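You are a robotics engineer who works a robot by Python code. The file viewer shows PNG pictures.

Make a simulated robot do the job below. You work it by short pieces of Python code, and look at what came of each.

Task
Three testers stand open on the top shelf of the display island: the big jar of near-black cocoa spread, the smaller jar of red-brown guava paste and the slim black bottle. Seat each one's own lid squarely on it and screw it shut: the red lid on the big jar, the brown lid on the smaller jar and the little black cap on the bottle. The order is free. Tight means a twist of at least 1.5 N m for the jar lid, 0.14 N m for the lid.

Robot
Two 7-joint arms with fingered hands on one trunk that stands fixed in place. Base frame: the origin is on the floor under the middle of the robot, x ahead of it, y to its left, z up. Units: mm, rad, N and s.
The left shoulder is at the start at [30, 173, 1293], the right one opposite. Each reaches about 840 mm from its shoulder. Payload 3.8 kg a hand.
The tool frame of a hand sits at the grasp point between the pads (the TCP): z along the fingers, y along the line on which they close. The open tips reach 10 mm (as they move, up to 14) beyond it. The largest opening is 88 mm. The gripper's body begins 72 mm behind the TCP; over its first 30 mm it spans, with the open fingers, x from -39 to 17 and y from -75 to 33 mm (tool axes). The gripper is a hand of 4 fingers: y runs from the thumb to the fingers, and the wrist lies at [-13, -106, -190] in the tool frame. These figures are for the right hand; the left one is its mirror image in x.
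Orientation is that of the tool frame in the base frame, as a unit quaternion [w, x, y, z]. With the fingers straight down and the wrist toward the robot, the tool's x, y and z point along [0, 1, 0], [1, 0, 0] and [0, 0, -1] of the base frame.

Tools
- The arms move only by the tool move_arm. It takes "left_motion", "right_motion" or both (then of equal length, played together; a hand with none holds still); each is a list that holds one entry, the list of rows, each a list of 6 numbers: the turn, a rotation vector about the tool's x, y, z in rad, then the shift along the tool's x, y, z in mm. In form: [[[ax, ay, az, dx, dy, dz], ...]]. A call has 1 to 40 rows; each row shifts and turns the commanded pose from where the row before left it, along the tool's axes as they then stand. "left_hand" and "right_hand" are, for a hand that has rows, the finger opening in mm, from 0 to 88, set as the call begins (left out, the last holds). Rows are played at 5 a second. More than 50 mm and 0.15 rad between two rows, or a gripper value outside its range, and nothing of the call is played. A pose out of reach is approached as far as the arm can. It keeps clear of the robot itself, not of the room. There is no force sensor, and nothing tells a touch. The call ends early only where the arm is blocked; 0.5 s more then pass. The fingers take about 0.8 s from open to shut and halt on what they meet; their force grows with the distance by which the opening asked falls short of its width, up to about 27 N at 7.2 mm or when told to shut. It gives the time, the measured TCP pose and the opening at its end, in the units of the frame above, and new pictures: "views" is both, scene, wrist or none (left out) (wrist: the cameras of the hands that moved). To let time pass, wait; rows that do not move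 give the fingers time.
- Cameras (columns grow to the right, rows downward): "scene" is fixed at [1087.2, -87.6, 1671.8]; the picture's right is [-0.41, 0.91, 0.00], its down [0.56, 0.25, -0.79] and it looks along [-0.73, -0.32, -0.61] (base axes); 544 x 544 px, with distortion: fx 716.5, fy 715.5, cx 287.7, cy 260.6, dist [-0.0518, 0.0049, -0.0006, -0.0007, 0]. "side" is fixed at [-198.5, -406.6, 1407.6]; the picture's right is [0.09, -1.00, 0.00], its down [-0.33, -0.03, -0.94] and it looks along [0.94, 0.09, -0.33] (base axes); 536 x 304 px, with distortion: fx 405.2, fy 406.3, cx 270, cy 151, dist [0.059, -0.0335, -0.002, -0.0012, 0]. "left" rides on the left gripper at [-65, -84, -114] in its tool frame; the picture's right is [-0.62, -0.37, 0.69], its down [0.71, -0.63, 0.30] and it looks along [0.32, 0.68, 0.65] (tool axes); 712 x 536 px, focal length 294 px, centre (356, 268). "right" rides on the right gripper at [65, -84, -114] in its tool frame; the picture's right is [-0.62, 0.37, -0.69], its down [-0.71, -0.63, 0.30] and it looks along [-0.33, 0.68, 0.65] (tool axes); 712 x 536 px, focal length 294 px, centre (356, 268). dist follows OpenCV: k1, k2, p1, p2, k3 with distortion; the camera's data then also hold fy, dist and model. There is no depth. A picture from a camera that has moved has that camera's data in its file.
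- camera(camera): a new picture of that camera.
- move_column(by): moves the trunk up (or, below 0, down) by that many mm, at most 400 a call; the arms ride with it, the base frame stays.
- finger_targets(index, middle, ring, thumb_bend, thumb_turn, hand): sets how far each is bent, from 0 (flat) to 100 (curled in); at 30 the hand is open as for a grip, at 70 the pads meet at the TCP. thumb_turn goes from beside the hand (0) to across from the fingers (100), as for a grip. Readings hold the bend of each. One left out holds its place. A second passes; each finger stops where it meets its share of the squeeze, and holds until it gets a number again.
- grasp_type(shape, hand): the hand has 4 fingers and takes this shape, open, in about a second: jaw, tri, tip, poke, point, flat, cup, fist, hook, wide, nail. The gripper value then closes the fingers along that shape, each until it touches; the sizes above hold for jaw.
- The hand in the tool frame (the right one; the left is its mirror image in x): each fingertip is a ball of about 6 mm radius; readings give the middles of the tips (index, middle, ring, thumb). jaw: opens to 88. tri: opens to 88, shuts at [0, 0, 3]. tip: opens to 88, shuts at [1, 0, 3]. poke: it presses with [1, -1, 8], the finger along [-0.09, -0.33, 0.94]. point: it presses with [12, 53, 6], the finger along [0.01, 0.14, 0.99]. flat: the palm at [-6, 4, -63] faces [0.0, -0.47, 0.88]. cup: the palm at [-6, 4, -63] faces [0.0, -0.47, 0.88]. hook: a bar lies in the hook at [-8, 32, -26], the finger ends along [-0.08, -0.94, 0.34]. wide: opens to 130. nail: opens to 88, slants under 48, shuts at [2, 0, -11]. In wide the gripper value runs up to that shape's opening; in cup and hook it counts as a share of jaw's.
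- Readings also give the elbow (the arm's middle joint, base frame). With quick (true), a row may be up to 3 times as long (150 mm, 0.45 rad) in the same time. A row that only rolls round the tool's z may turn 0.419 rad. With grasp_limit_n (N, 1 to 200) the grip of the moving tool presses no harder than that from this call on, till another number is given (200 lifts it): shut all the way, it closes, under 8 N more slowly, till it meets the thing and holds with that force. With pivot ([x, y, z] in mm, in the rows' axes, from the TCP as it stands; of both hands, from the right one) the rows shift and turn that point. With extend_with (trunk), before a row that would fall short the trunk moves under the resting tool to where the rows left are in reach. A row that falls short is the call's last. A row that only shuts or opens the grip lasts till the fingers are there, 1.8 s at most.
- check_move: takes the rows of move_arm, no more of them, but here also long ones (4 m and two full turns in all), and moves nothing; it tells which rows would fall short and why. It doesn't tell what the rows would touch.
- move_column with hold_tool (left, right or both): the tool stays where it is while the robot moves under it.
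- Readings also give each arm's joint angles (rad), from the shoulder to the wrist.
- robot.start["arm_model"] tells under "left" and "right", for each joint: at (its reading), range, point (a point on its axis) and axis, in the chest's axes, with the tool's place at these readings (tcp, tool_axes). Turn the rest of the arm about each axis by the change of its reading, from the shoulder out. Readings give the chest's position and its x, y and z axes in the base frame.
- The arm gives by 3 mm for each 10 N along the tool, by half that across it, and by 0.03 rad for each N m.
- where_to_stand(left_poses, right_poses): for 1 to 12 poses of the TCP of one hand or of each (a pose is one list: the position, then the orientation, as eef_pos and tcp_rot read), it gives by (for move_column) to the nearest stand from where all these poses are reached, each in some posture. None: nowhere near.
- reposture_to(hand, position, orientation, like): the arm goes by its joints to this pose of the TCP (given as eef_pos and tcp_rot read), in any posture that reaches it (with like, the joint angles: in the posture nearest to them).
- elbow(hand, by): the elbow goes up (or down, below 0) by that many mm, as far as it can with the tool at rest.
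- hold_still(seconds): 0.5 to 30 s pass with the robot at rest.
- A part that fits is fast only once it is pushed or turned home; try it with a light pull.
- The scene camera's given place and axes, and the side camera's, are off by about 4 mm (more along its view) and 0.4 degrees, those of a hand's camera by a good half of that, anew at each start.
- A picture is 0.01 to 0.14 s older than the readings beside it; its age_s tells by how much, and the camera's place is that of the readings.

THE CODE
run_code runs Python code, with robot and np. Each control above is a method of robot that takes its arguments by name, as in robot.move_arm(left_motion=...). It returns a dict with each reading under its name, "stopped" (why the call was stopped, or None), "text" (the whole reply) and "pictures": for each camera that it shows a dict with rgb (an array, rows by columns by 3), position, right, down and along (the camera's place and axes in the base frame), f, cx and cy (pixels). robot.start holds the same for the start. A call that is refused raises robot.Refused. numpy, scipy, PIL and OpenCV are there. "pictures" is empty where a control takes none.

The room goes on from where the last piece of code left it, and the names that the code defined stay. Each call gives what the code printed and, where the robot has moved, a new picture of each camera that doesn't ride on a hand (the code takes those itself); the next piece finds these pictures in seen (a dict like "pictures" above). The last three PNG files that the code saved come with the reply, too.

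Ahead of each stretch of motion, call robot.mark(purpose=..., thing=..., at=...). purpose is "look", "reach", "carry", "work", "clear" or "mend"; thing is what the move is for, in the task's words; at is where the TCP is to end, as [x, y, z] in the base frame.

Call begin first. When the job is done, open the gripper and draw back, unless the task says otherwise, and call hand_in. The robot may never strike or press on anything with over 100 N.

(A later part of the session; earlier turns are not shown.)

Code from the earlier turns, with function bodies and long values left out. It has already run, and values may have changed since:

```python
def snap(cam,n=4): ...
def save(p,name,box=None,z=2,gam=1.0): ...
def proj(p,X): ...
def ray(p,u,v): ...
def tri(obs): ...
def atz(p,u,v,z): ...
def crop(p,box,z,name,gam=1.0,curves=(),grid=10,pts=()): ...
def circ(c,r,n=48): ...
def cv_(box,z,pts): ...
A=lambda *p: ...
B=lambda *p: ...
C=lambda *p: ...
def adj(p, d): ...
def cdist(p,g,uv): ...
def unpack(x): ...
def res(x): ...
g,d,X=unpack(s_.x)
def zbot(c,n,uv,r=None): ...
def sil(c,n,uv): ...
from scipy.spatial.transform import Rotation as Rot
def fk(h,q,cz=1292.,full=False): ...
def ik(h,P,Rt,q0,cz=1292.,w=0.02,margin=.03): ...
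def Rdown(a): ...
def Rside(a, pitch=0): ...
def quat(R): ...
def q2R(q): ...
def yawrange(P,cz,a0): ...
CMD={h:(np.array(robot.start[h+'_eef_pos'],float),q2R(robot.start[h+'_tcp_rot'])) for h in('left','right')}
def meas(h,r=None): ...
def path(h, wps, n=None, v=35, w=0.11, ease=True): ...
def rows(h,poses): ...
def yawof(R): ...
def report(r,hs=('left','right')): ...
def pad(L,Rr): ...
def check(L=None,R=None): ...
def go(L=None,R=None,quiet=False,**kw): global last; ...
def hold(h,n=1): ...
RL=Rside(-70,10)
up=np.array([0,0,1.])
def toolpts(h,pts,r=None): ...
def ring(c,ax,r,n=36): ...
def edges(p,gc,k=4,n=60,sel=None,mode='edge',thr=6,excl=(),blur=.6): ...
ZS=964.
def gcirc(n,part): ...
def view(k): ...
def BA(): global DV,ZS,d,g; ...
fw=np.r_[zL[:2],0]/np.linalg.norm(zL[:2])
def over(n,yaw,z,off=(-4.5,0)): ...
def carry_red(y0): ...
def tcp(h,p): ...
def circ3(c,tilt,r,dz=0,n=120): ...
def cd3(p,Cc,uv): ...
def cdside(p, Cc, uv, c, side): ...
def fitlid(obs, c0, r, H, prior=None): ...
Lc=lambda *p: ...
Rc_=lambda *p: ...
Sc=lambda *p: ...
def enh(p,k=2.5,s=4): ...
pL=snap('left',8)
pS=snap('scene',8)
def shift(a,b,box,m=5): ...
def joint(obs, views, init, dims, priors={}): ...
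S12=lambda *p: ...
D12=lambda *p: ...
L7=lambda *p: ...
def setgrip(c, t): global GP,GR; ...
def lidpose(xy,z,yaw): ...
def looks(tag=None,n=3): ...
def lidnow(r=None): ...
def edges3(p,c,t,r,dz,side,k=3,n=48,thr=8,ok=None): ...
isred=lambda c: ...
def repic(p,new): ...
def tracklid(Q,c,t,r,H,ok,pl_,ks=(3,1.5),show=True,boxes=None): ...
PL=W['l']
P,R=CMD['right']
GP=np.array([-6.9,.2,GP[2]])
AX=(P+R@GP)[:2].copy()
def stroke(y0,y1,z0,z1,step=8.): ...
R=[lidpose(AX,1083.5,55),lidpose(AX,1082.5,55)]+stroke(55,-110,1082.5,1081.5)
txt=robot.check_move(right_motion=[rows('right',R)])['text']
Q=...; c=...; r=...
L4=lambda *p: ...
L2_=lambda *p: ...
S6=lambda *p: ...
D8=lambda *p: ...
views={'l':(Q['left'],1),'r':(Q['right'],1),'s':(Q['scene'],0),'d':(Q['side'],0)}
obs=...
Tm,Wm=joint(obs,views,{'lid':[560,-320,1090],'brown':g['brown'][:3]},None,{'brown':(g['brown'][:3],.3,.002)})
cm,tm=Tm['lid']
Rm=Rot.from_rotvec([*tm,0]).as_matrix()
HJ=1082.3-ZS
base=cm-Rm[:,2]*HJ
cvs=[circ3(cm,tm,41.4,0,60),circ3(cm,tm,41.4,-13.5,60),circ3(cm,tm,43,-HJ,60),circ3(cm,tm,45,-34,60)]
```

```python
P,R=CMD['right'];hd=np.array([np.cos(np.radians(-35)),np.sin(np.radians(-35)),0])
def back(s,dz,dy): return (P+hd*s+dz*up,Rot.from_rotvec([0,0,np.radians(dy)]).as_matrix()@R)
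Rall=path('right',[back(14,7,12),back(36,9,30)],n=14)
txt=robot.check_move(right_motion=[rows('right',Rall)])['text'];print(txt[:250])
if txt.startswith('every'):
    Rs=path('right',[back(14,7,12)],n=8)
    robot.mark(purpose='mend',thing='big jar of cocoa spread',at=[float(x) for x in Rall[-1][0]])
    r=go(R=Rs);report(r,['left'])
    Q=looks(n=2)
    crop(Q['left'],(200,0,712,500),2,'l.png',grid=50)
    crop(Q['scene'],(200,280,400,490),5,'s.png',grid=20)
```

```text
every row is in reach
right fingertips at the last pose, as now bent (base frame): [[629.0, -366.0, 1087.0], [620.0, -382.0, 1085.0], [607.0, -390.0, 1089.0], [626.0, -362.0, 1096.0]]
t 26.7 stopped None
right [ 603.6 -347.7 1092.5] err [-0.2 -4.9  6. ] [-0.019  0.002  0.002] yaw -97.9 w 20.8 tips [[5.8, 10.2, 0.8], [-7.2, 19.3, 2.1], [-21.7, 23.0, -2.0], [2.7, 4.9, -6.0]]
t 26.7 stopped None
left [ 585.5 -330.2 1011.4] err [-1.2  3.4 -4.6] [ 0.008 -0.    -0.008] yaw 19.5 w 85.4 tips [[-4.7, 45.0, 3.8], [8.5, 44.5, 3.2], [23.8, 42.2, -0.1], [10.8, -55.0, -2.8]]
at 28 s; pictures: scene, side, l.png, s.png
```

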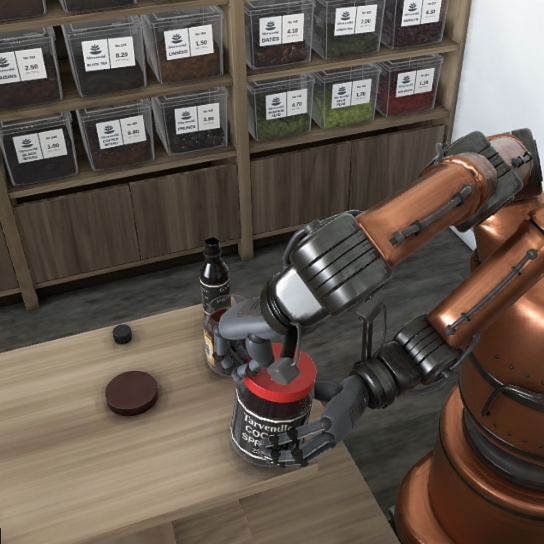

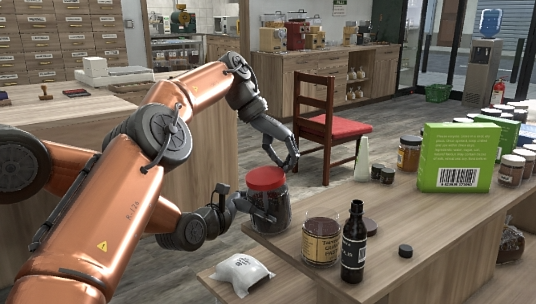

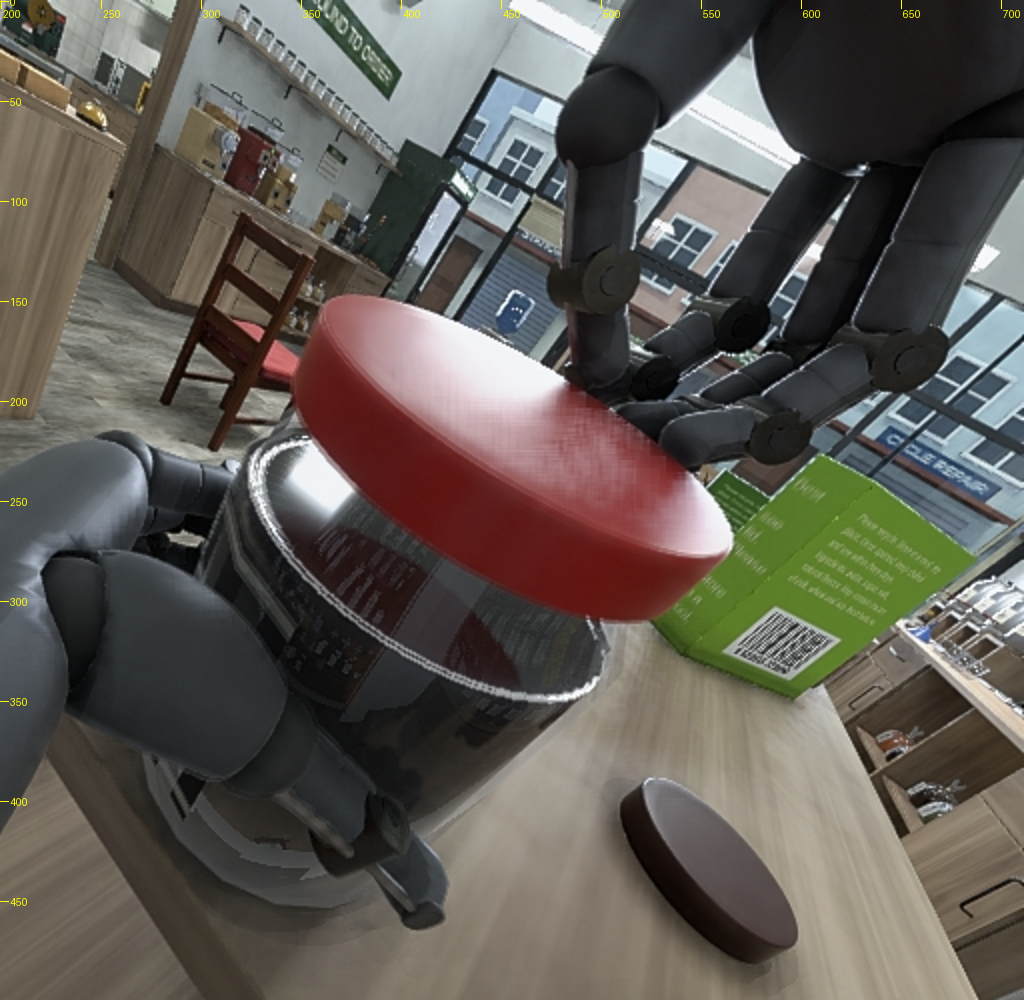

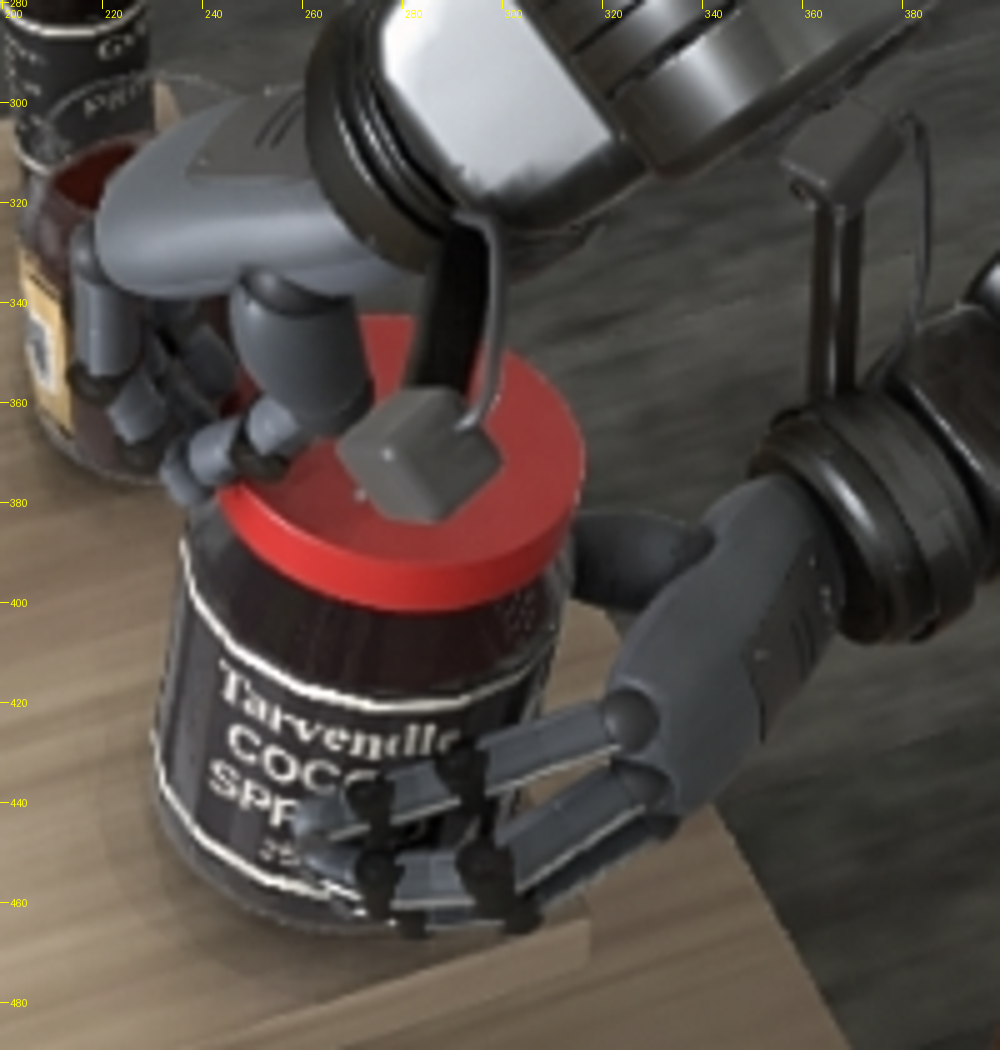

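```python
Rs=path('right',[back(40,3,30)],n=10)
r=go(R=Rs);report(r,['left'])
Q=looks(n=2)
crop(Q['left'],(200,0,712,500),2,'l.png',grid=50)
crop(Q['scene'],(180,280,380,490),5,'s.png',grid=20)
crop(Q['side'],(190,110,330,250),7,'d.png',grid=20)
```

```text
t 32.8 stopped None
right [ 624.1 -357.9 1081.2] err [-1.  -0.2 -1.3] [ 0.001 -0.    -0.002] yaw -80.2 w 0.3 tips [[5.1, -4.9, -0.8], [-9.7, 2.0, 0.5], [-22.7, 9.3, -0.4], [-1.1, 14.2, -8.2]]
t 32.8 stopped None
left [ 587.3 -334.  1015.6] err [ 0.6 -0.4 -0.4] [0.    0.002 0.   ] yaw 20.0 w 78.6 tips [[-5.9, 42.4, 3.6], [8.8, 45.3, 3.7], [22.6, 44.2, 0.7], [14.4, -52.3, -2.1]]
at 33 s; pictures: scene, side, l.png, s.png, d.png
```

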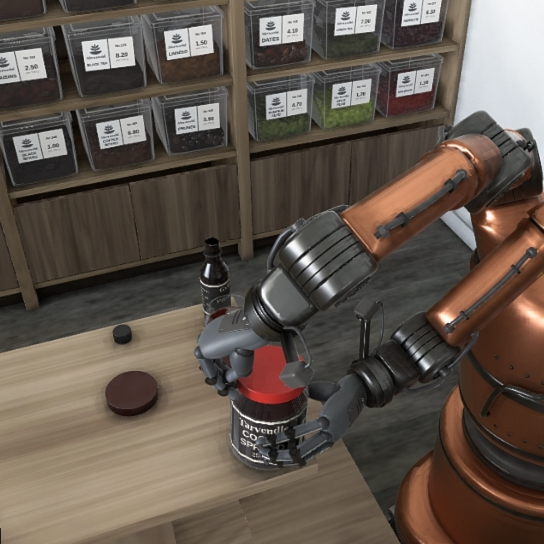

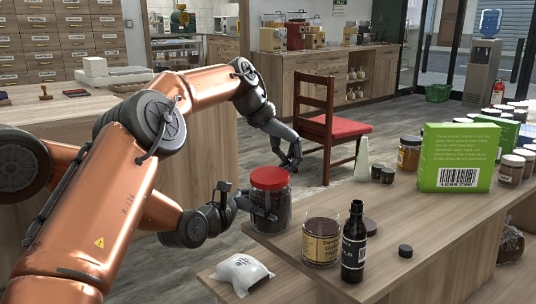

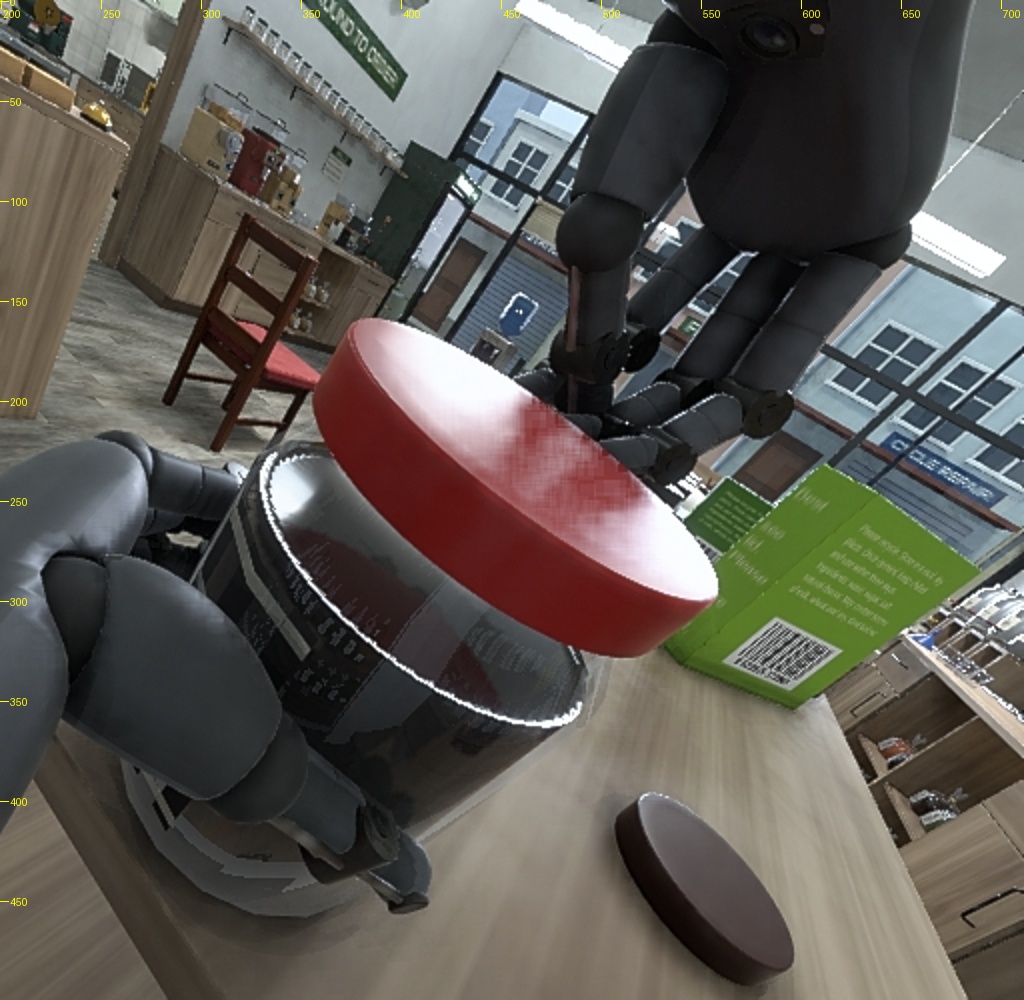

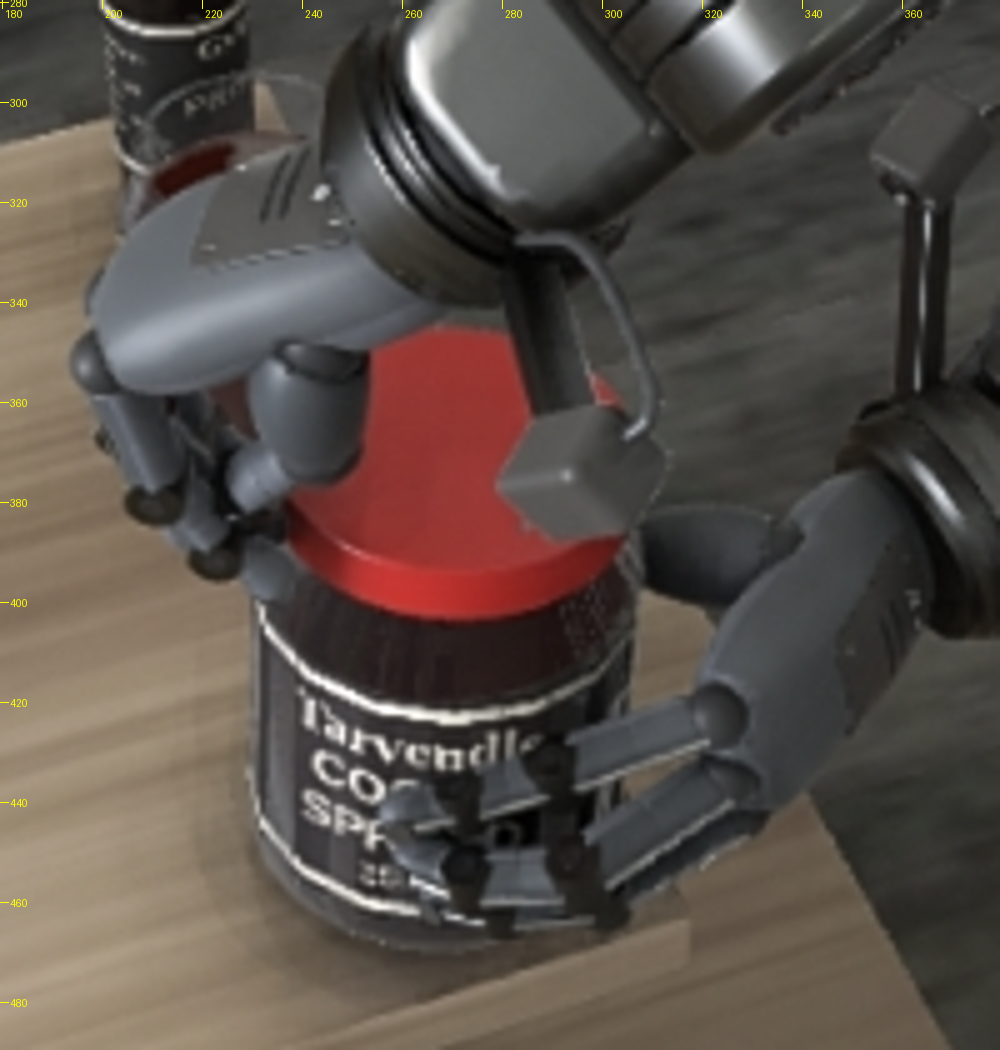

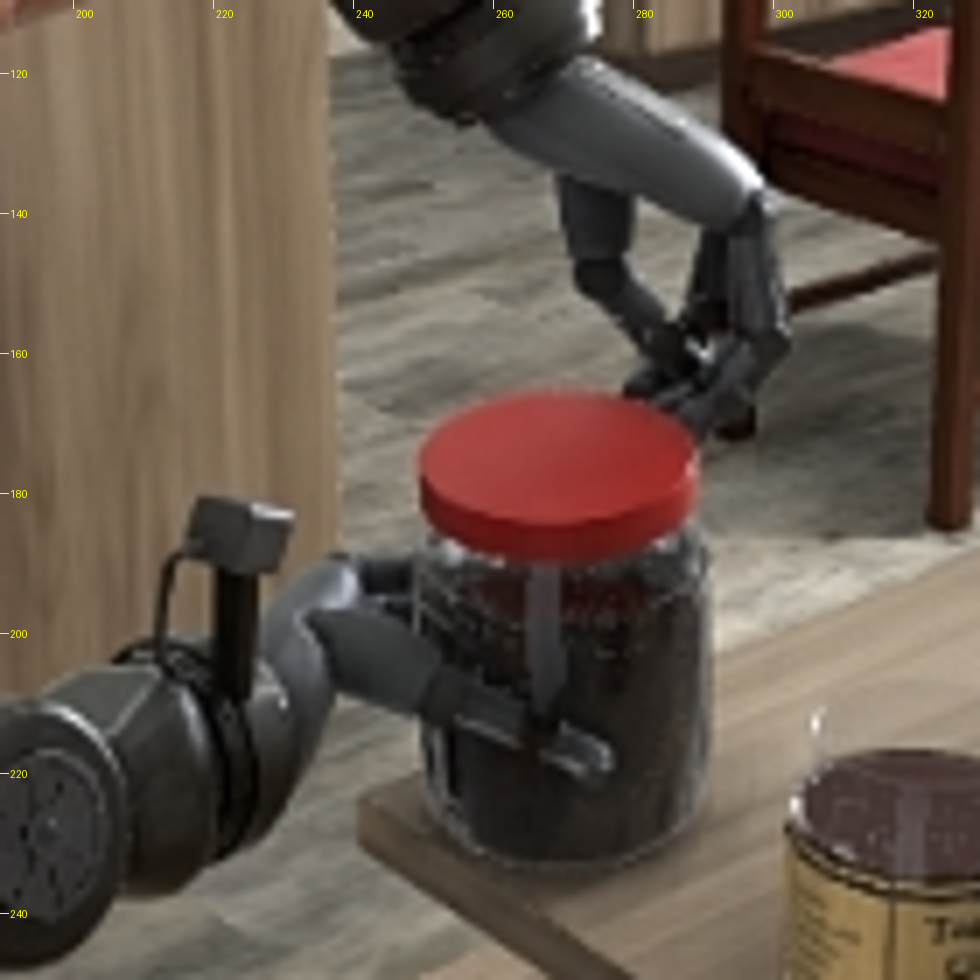

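```python
def fitstand(Q,c,t,r,H,ok,ks=(6,3,1.5),use='lrsd',extra=True):
    views={'l':(Q['left'],1),'s':(Q['scene'],0),'d':(Q['side'],0),'r':(Q['right'],1)};W={k:views[k][0] for k in views}
    import io,contextlib
    for k0 in ks:
        obs=[];init={'lid':c};pr={}
        for k,kk,s in(('l',2*k0,1.),('s',k0*.7,.5),('d',k0*.5,.5),('r',1.5*k0,.8)):
            if k not in use:continue
            for dz,sd in((0,'far'),(0,'near'),(-H,'near')):
                obs.append((k,'lid',dz,r,sd,edges3(W[k],c,t,r,dz,sd,kk,ok=ok),s))
        if extra:
            obs.append(('l','brown',0,33.6,None,edges(W['l'],g['brown'],3),.5));init['brown']=g['brown'][:3];pr={'brown':(g['brown'][:3],.3,.002)}
        b=io.StringIO()
        with contextlib.redirect_stdout(b): T_,W=joint(obs,views,init,None,pr)
        c,t=T_['lid']
    print(b.getvalue().strip());return c,t,W
c0=tri([(Q['scene'],271,369),(Q['side'],269,175)])[0];print(c0)
c,t,W_=fitstand(Q,c0,[0,-.04],41.4,13.5,isred)
cvs=[circ3(c,t,41.4,0,60),circ3(c,t,41.4,-13.5,60),circ3(c,t,43,-HJ,60)]
crop(W_['l'],(240,120,600,480),3,'l.png',curves=cvs,grid=20);crop(W_['s'],(180,320,340,490),6,'s.png',grid=20,curves=cvs)
crop(W_['r'],(200,200,520,536),3,'r.png',grid=20,curves=cvs)
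```

```text
[ 576.3 -332.1 1084. ]
lid [ 576.9 -332.1 1085.2] tilt [-1.1 -5.7]
brown [ 587.7 -528.9  975.1] tilt [0.1 0. ]
view offsets [ 0.4  0.5  2.4 -0.5  0.1  0.9  1.6  0.6  1.2 -0.   0.2 -0.1] res 2.4 0.4
at 33 s; pictures: l.png, s.png, r.png
```

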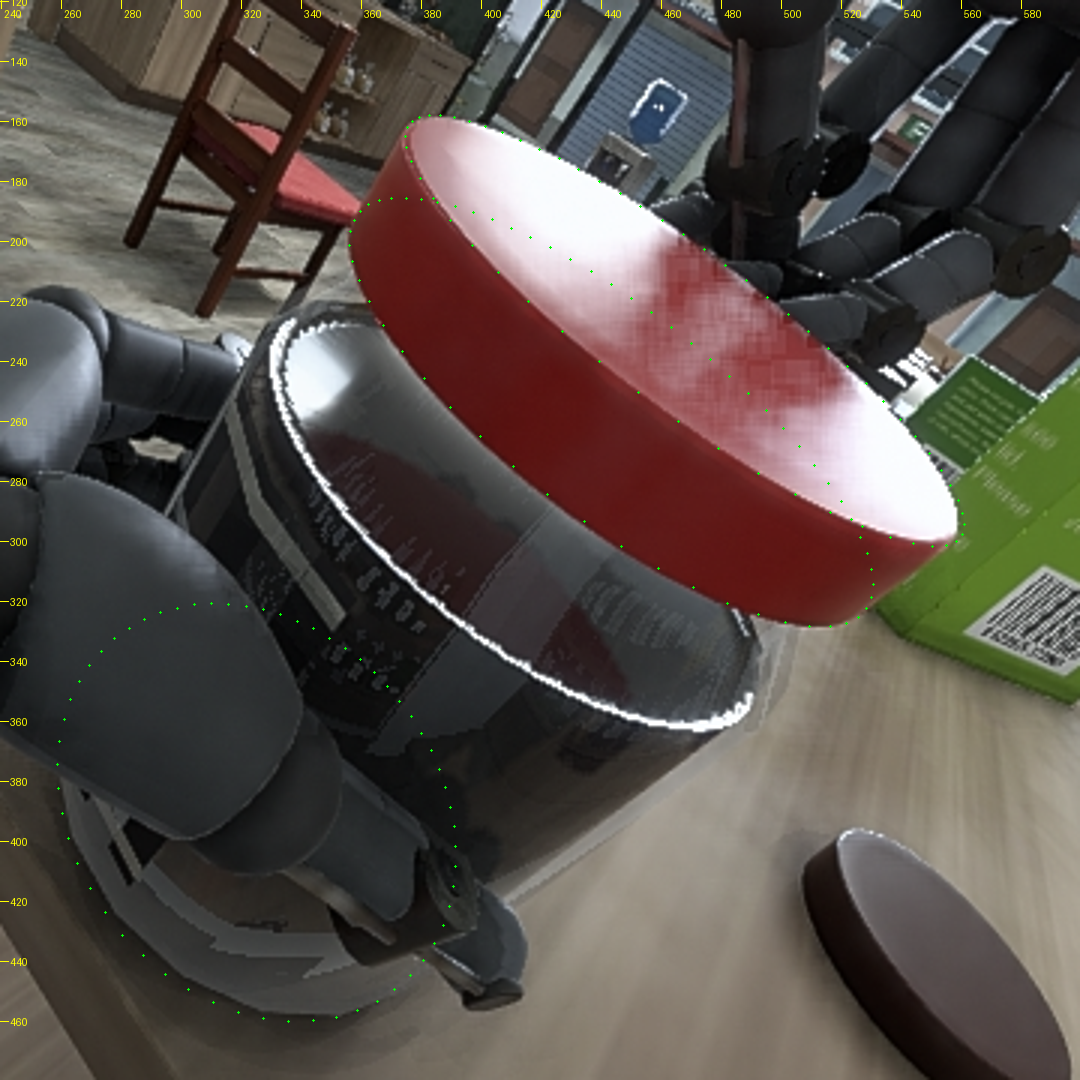

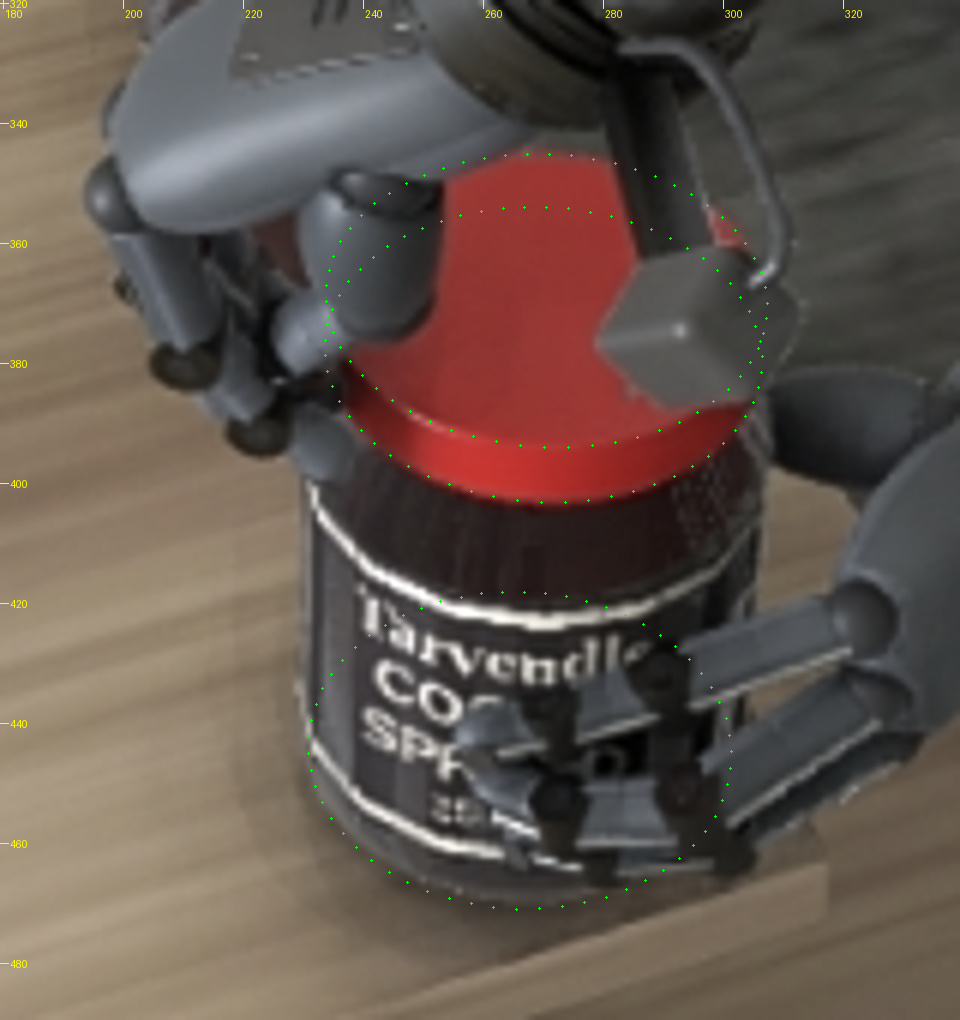

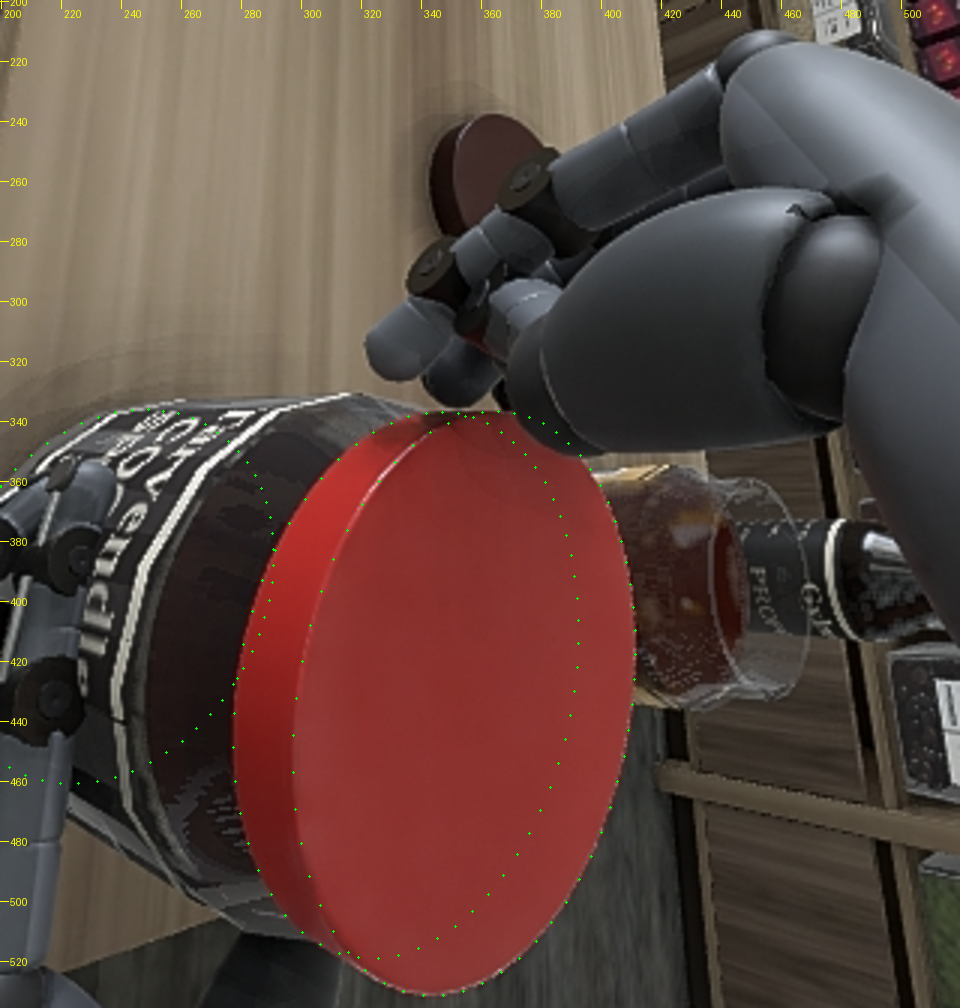

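```python
Rm=Rot.from_rotvec([*t,0]).as_matrix();bc=circ3(c,t,41,-120.3);piv=bc[bc[:,2].argmin()];print(piv)
Pl,Rl=CMD['left'];P,R=CMD['right']
def rock(s):
    M=Rot.from_rotvec(-s*np.r_[t,0]).as_matrix();return (piv+M@(Pl-piv),M@Rl)
L=[rock(s) for s in(0,0,.1,.3,.55,.8,.95,1.0)]
R_=path('right',[(P+np.array([-4,-4,28]),Rdown(-66))],n=4)
robot.mark(purpose='mend',thing='big jar of cocoa spread',at=[float(x) for x in L[-1][0]])
r=go(L,R_)
Q=looks(n=2)
c,t,W_=fitstand(Q,piv+Rm.T@(c-piv),[0,0],41.4,13.5,isred,ks=(4,2,1.5))
cvs=[circ3(c,t,41.4,0,60),circ3(c,t,41.4,-13.5,60)]
crop(W_['l'],(240,120,600,480),3,'l.png',curves=cvs,grid=20)
```

```text
[ 548.884 -325.795  961.424]
t 34.9 stopped None
left [ 593.9 -335.1 1010.8] err [ 2.  -0.5 -1.1] [-0.    -0.007 -0.001] yaw 20.1 w 78.8 tips [[-4.9, 42.3, 3.8], [9.4, 44.2, 3.9], [22.6, 44.2, 0.7], [12.5, -51.6, -0.9]]
right [ 620.7 -363.5 1110.5] err [-0.4 -1.8 -0. ] [0.005 0.003 0.   ] yaw -66.0 w 0.3 tips [[5.1, -4.9, -0.8], [-9.7, 2.0, 0.5], [-22.7, 2.3, -2.9], [-1.1, 14.2, -8.2]]
lid [ 590.7 -336.2 1081.8] tilt [-0.2  0.2]
brown [ 587.7 -528.9  975. ] tilt [0. 0.]
view offsets [ 0.2 -0.4  1.1 -0.2  0.1  0.3  0.2 -0.7  0.1  0.2  0.3 -0.2] res 1.8 0.36
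at 35 s; pictures: scene, side, l.png
```

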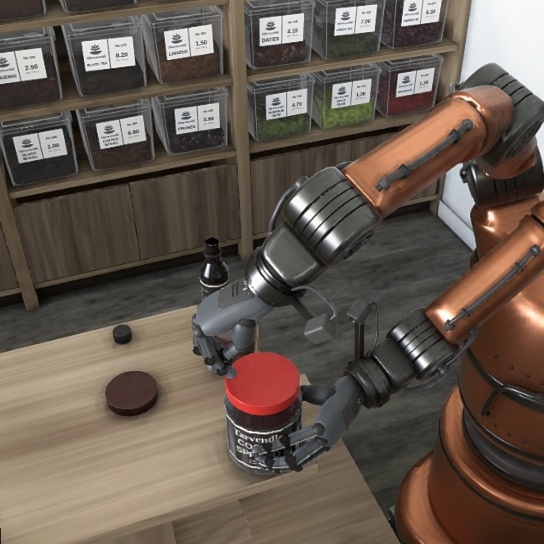

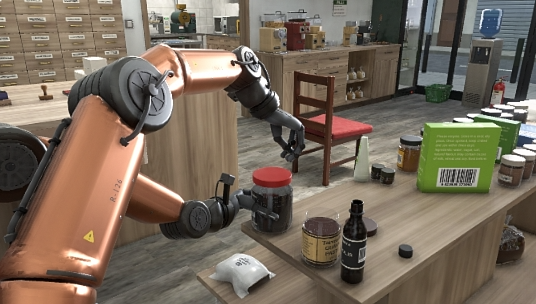

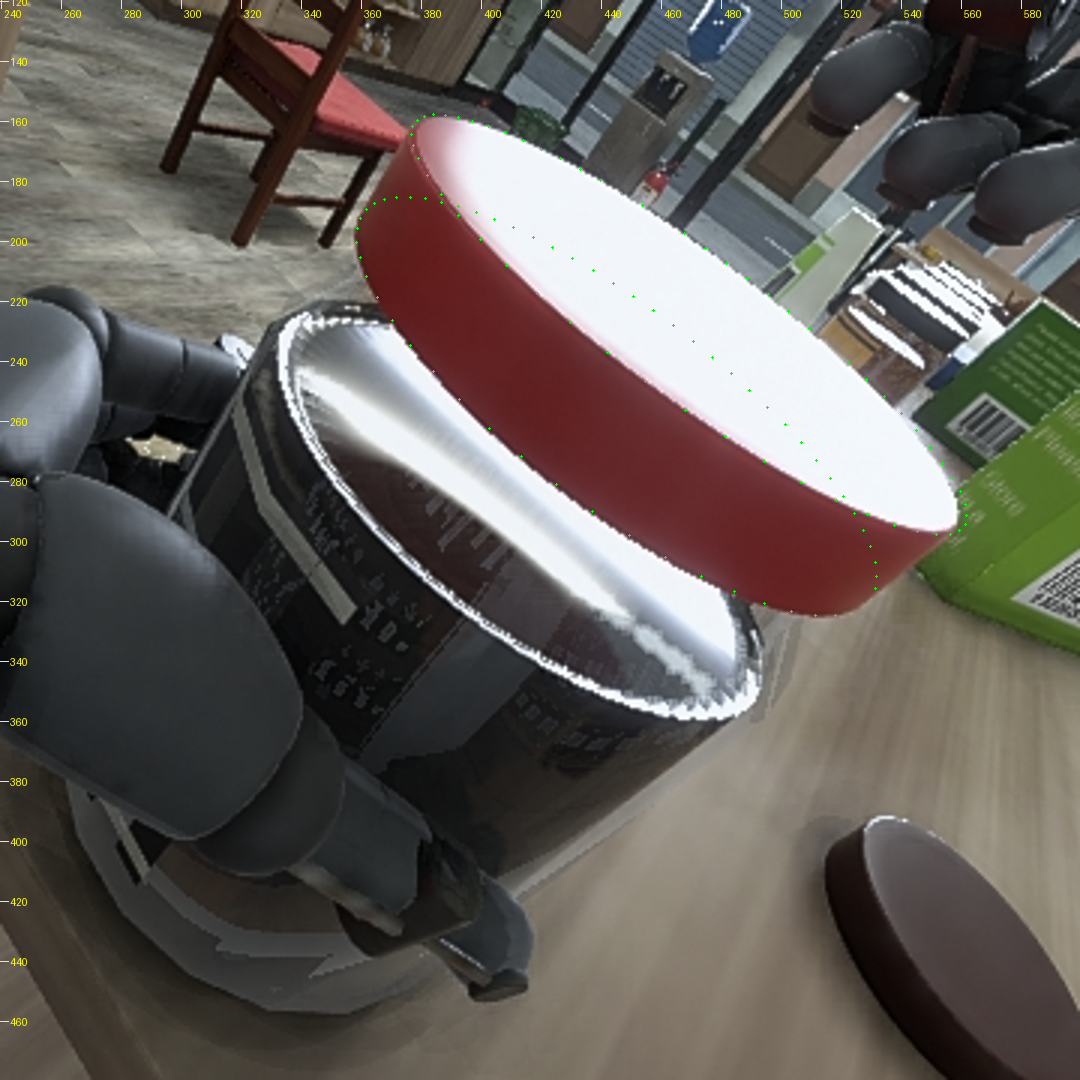

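```python
J=c.copy();BR=np.array([.4,-1.3,0]);BL=np.array([.8,-.3,0])
GP=np.array([-5.,0,0]);GR=np.eye(3)
Lg=np.r_[J[:2],1028]+9*fw-BL
L=hold('left',2)+path('left',[(Lg,RL)],n=6)
R_=path('right',[lidpose(J-BR,1112,-20),lidpose(J-BR,1100,45)],n=16)
robot.mark(purpose='mend',thing='red lid',at=[float(x) for x in lidpose(J-BR,J[2]-6.5,45)[0]])
r=go(L,R_,left_hand=110,right_hand=102)
Q=looks(n=2)
c,t,W_=fitstand(Q,c,[0,0],41.4,13.5,isred,ks=(4,2,1.5))
cvs=[circ3(c,t,41.4,0,60),circ3(c,t,41.4,-13.5,60)]
crop(W_['l'],(200,80,640,500),3,'l.png',curves=cvs,grid=20)
crop(W_['r'],(100,150,500,500),3,'r.png',curves=cvs,grid=20)
Pm,Rm_=meas('right');print('lid in right',Rm_.T@(c-Pm));Pm,Rm_=meas('left');print('jar in left',Rm_.T@(np.r_[c[:2],Pm[2]]-Pm))
```

```text
t 38.6 stopped None
left [ 594.1 -344.8 1028.7] err [ 1.1 -0.4  0.7] [0.    0.002 0.   ] yaw 20.0 w 111.0 tips [[-4.8, 60.2, -5.4], [9.5, 61.7, -3.4], [22.8, 61.0, -6.0], [0.9, -60.6, -5.9]]
right [ 586.1 -330.9 1101.6] err [-0.6  0.5  1.6] [ 0.002  0.004 -0.005] yaw 44.7 w 101.6 tips [[5.2, 56.2, -2.5], [-10.4, 56.9, -1.0], [-23.8, 56.7, -2.8], [-0.1, -56.5, -1.3]]
lid [ 590.7 -336.4 1081.6] tilt [-0.4  0.5]
brown [ 587.7 -528.9  975.1] tilt [0.1 0. ]
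view offsets [ 1.1  0.5  1.2 -0.5  0.2  0.6  0.3 -1.   1.   0.4  0.6 -0.1] res 2.4 0.42
lid in right [-7.235 -0.527 19.974]
jar in left [ 1.579 -0.274 -8.921]
at 39 s; pictures: scene, side, l.png, r.png
```

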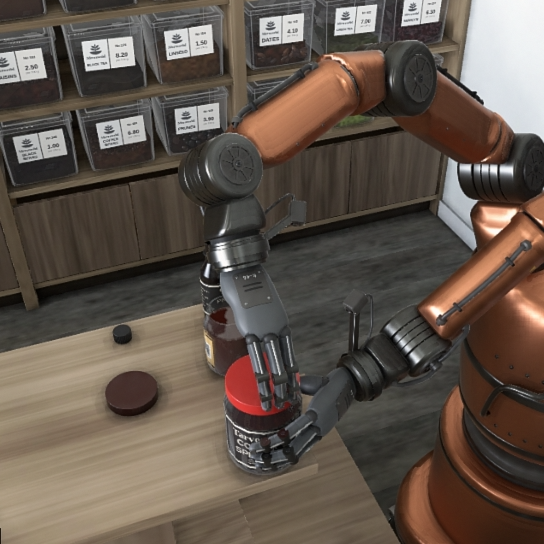

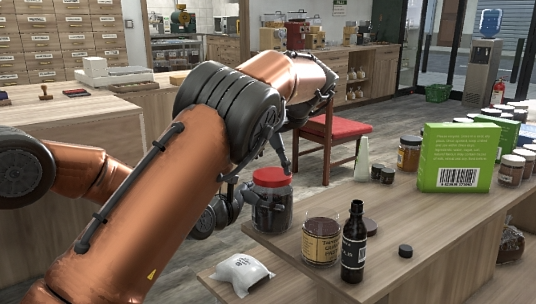

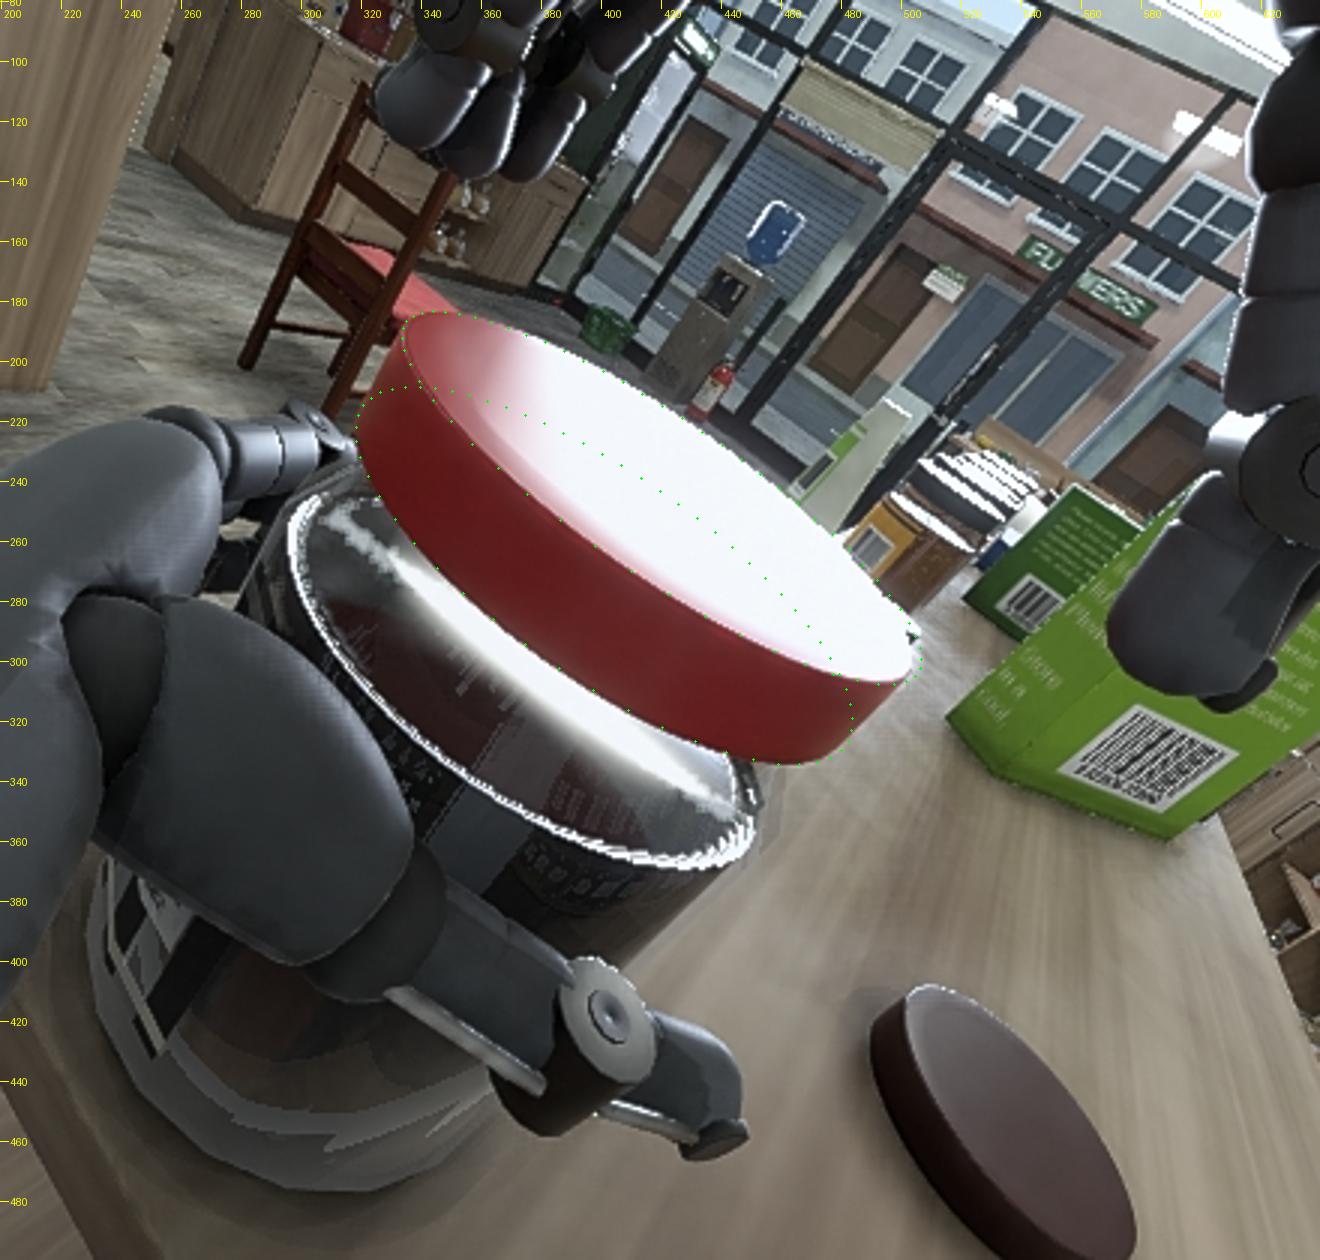

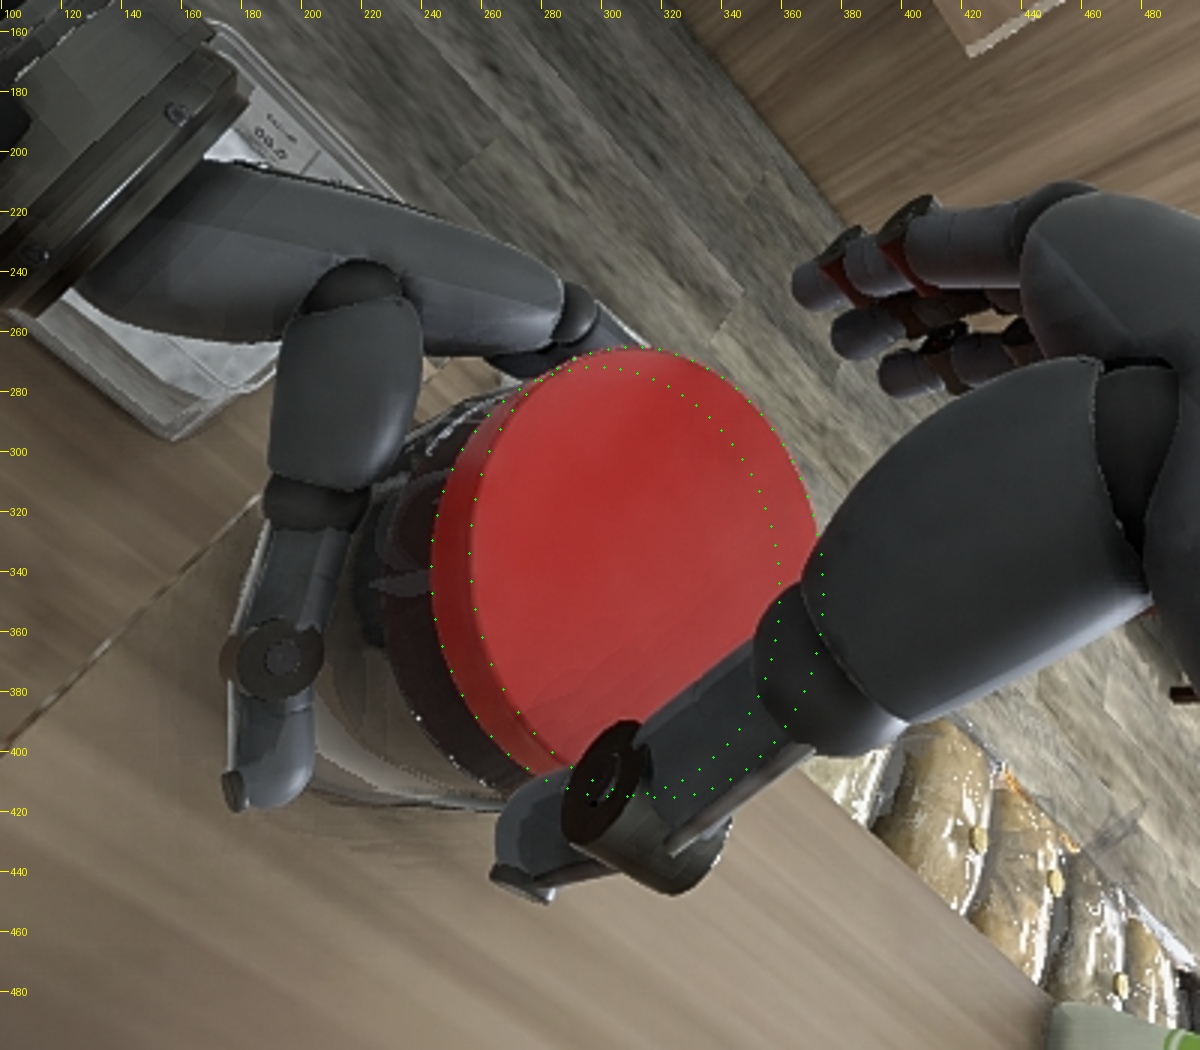

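```python
BR=np.array([-.2,-.5,0])
R_=path('right',[lidpose(J-BR,J[2]-6.5,45)],n=6)
r=go(hold('left',7),R_,left_hand=0)
Q=looks(n=2)
c,t,W_=fitstand(Q,c,[0,0],41.4,13.5,isred,ks=(4,2,1.5))
cvs=[circ3(c,t,41.4,0,60),circ3(c,t,41.4,-13.5,60)]
crop(W_['l'],(200,80,640,500),3,'l.png',curves=cvs,grid=20)
Pm,Rm_=meas('right');print('lid in right',Rm_.T@(c-Pm));Pm,Rm_=meas('left');print('jar in left',Rm_.T@(np.r_[c[:2],Pm[2]]-Pm))
```

```text
t 41.3 stopped None
left [ 593.8 -344.5 1028.5] err [ 0.8 -0.1  0.5] [-0.003 -0.001 -0.003] yaw 19.8 w 84.1 tips [[-5.3, 47.8, 2.9], [9.0, 42.9, 3.5], [22.9, 43.9, 0.2], [-1.4, -53.3, -0.4]]
right [ 587.  -332.9 1077.2] err [-0.3 -0.7  1.9] [ 0.002  0.004 -0.005] yaw 44.7 w 101.6 tips [[5.2, 56.2, -2.5], [-10.4, 56.9, -1.0], [-23.8, 56.7, -2.8], [-0.1, -56.5, -1.3]]
lid [ 589.2 -341.4 1081.9] tilt [-0.7  0.2]
brown [ 587.7 -528.9  975.1] tilt [0.1 0. ]
view offsets [ 0.7  1.2  2.  -1.5  0.8  0.1  2.1  0.6 -2.  -0.2  0.4 -0. ] res 14.4 0.56
lid in right [-7.588 -4.465 -4.687]
jar in left [ 0.757 -3.306 -4.378]
at 41 s; pictures: scene, side, l.png
```

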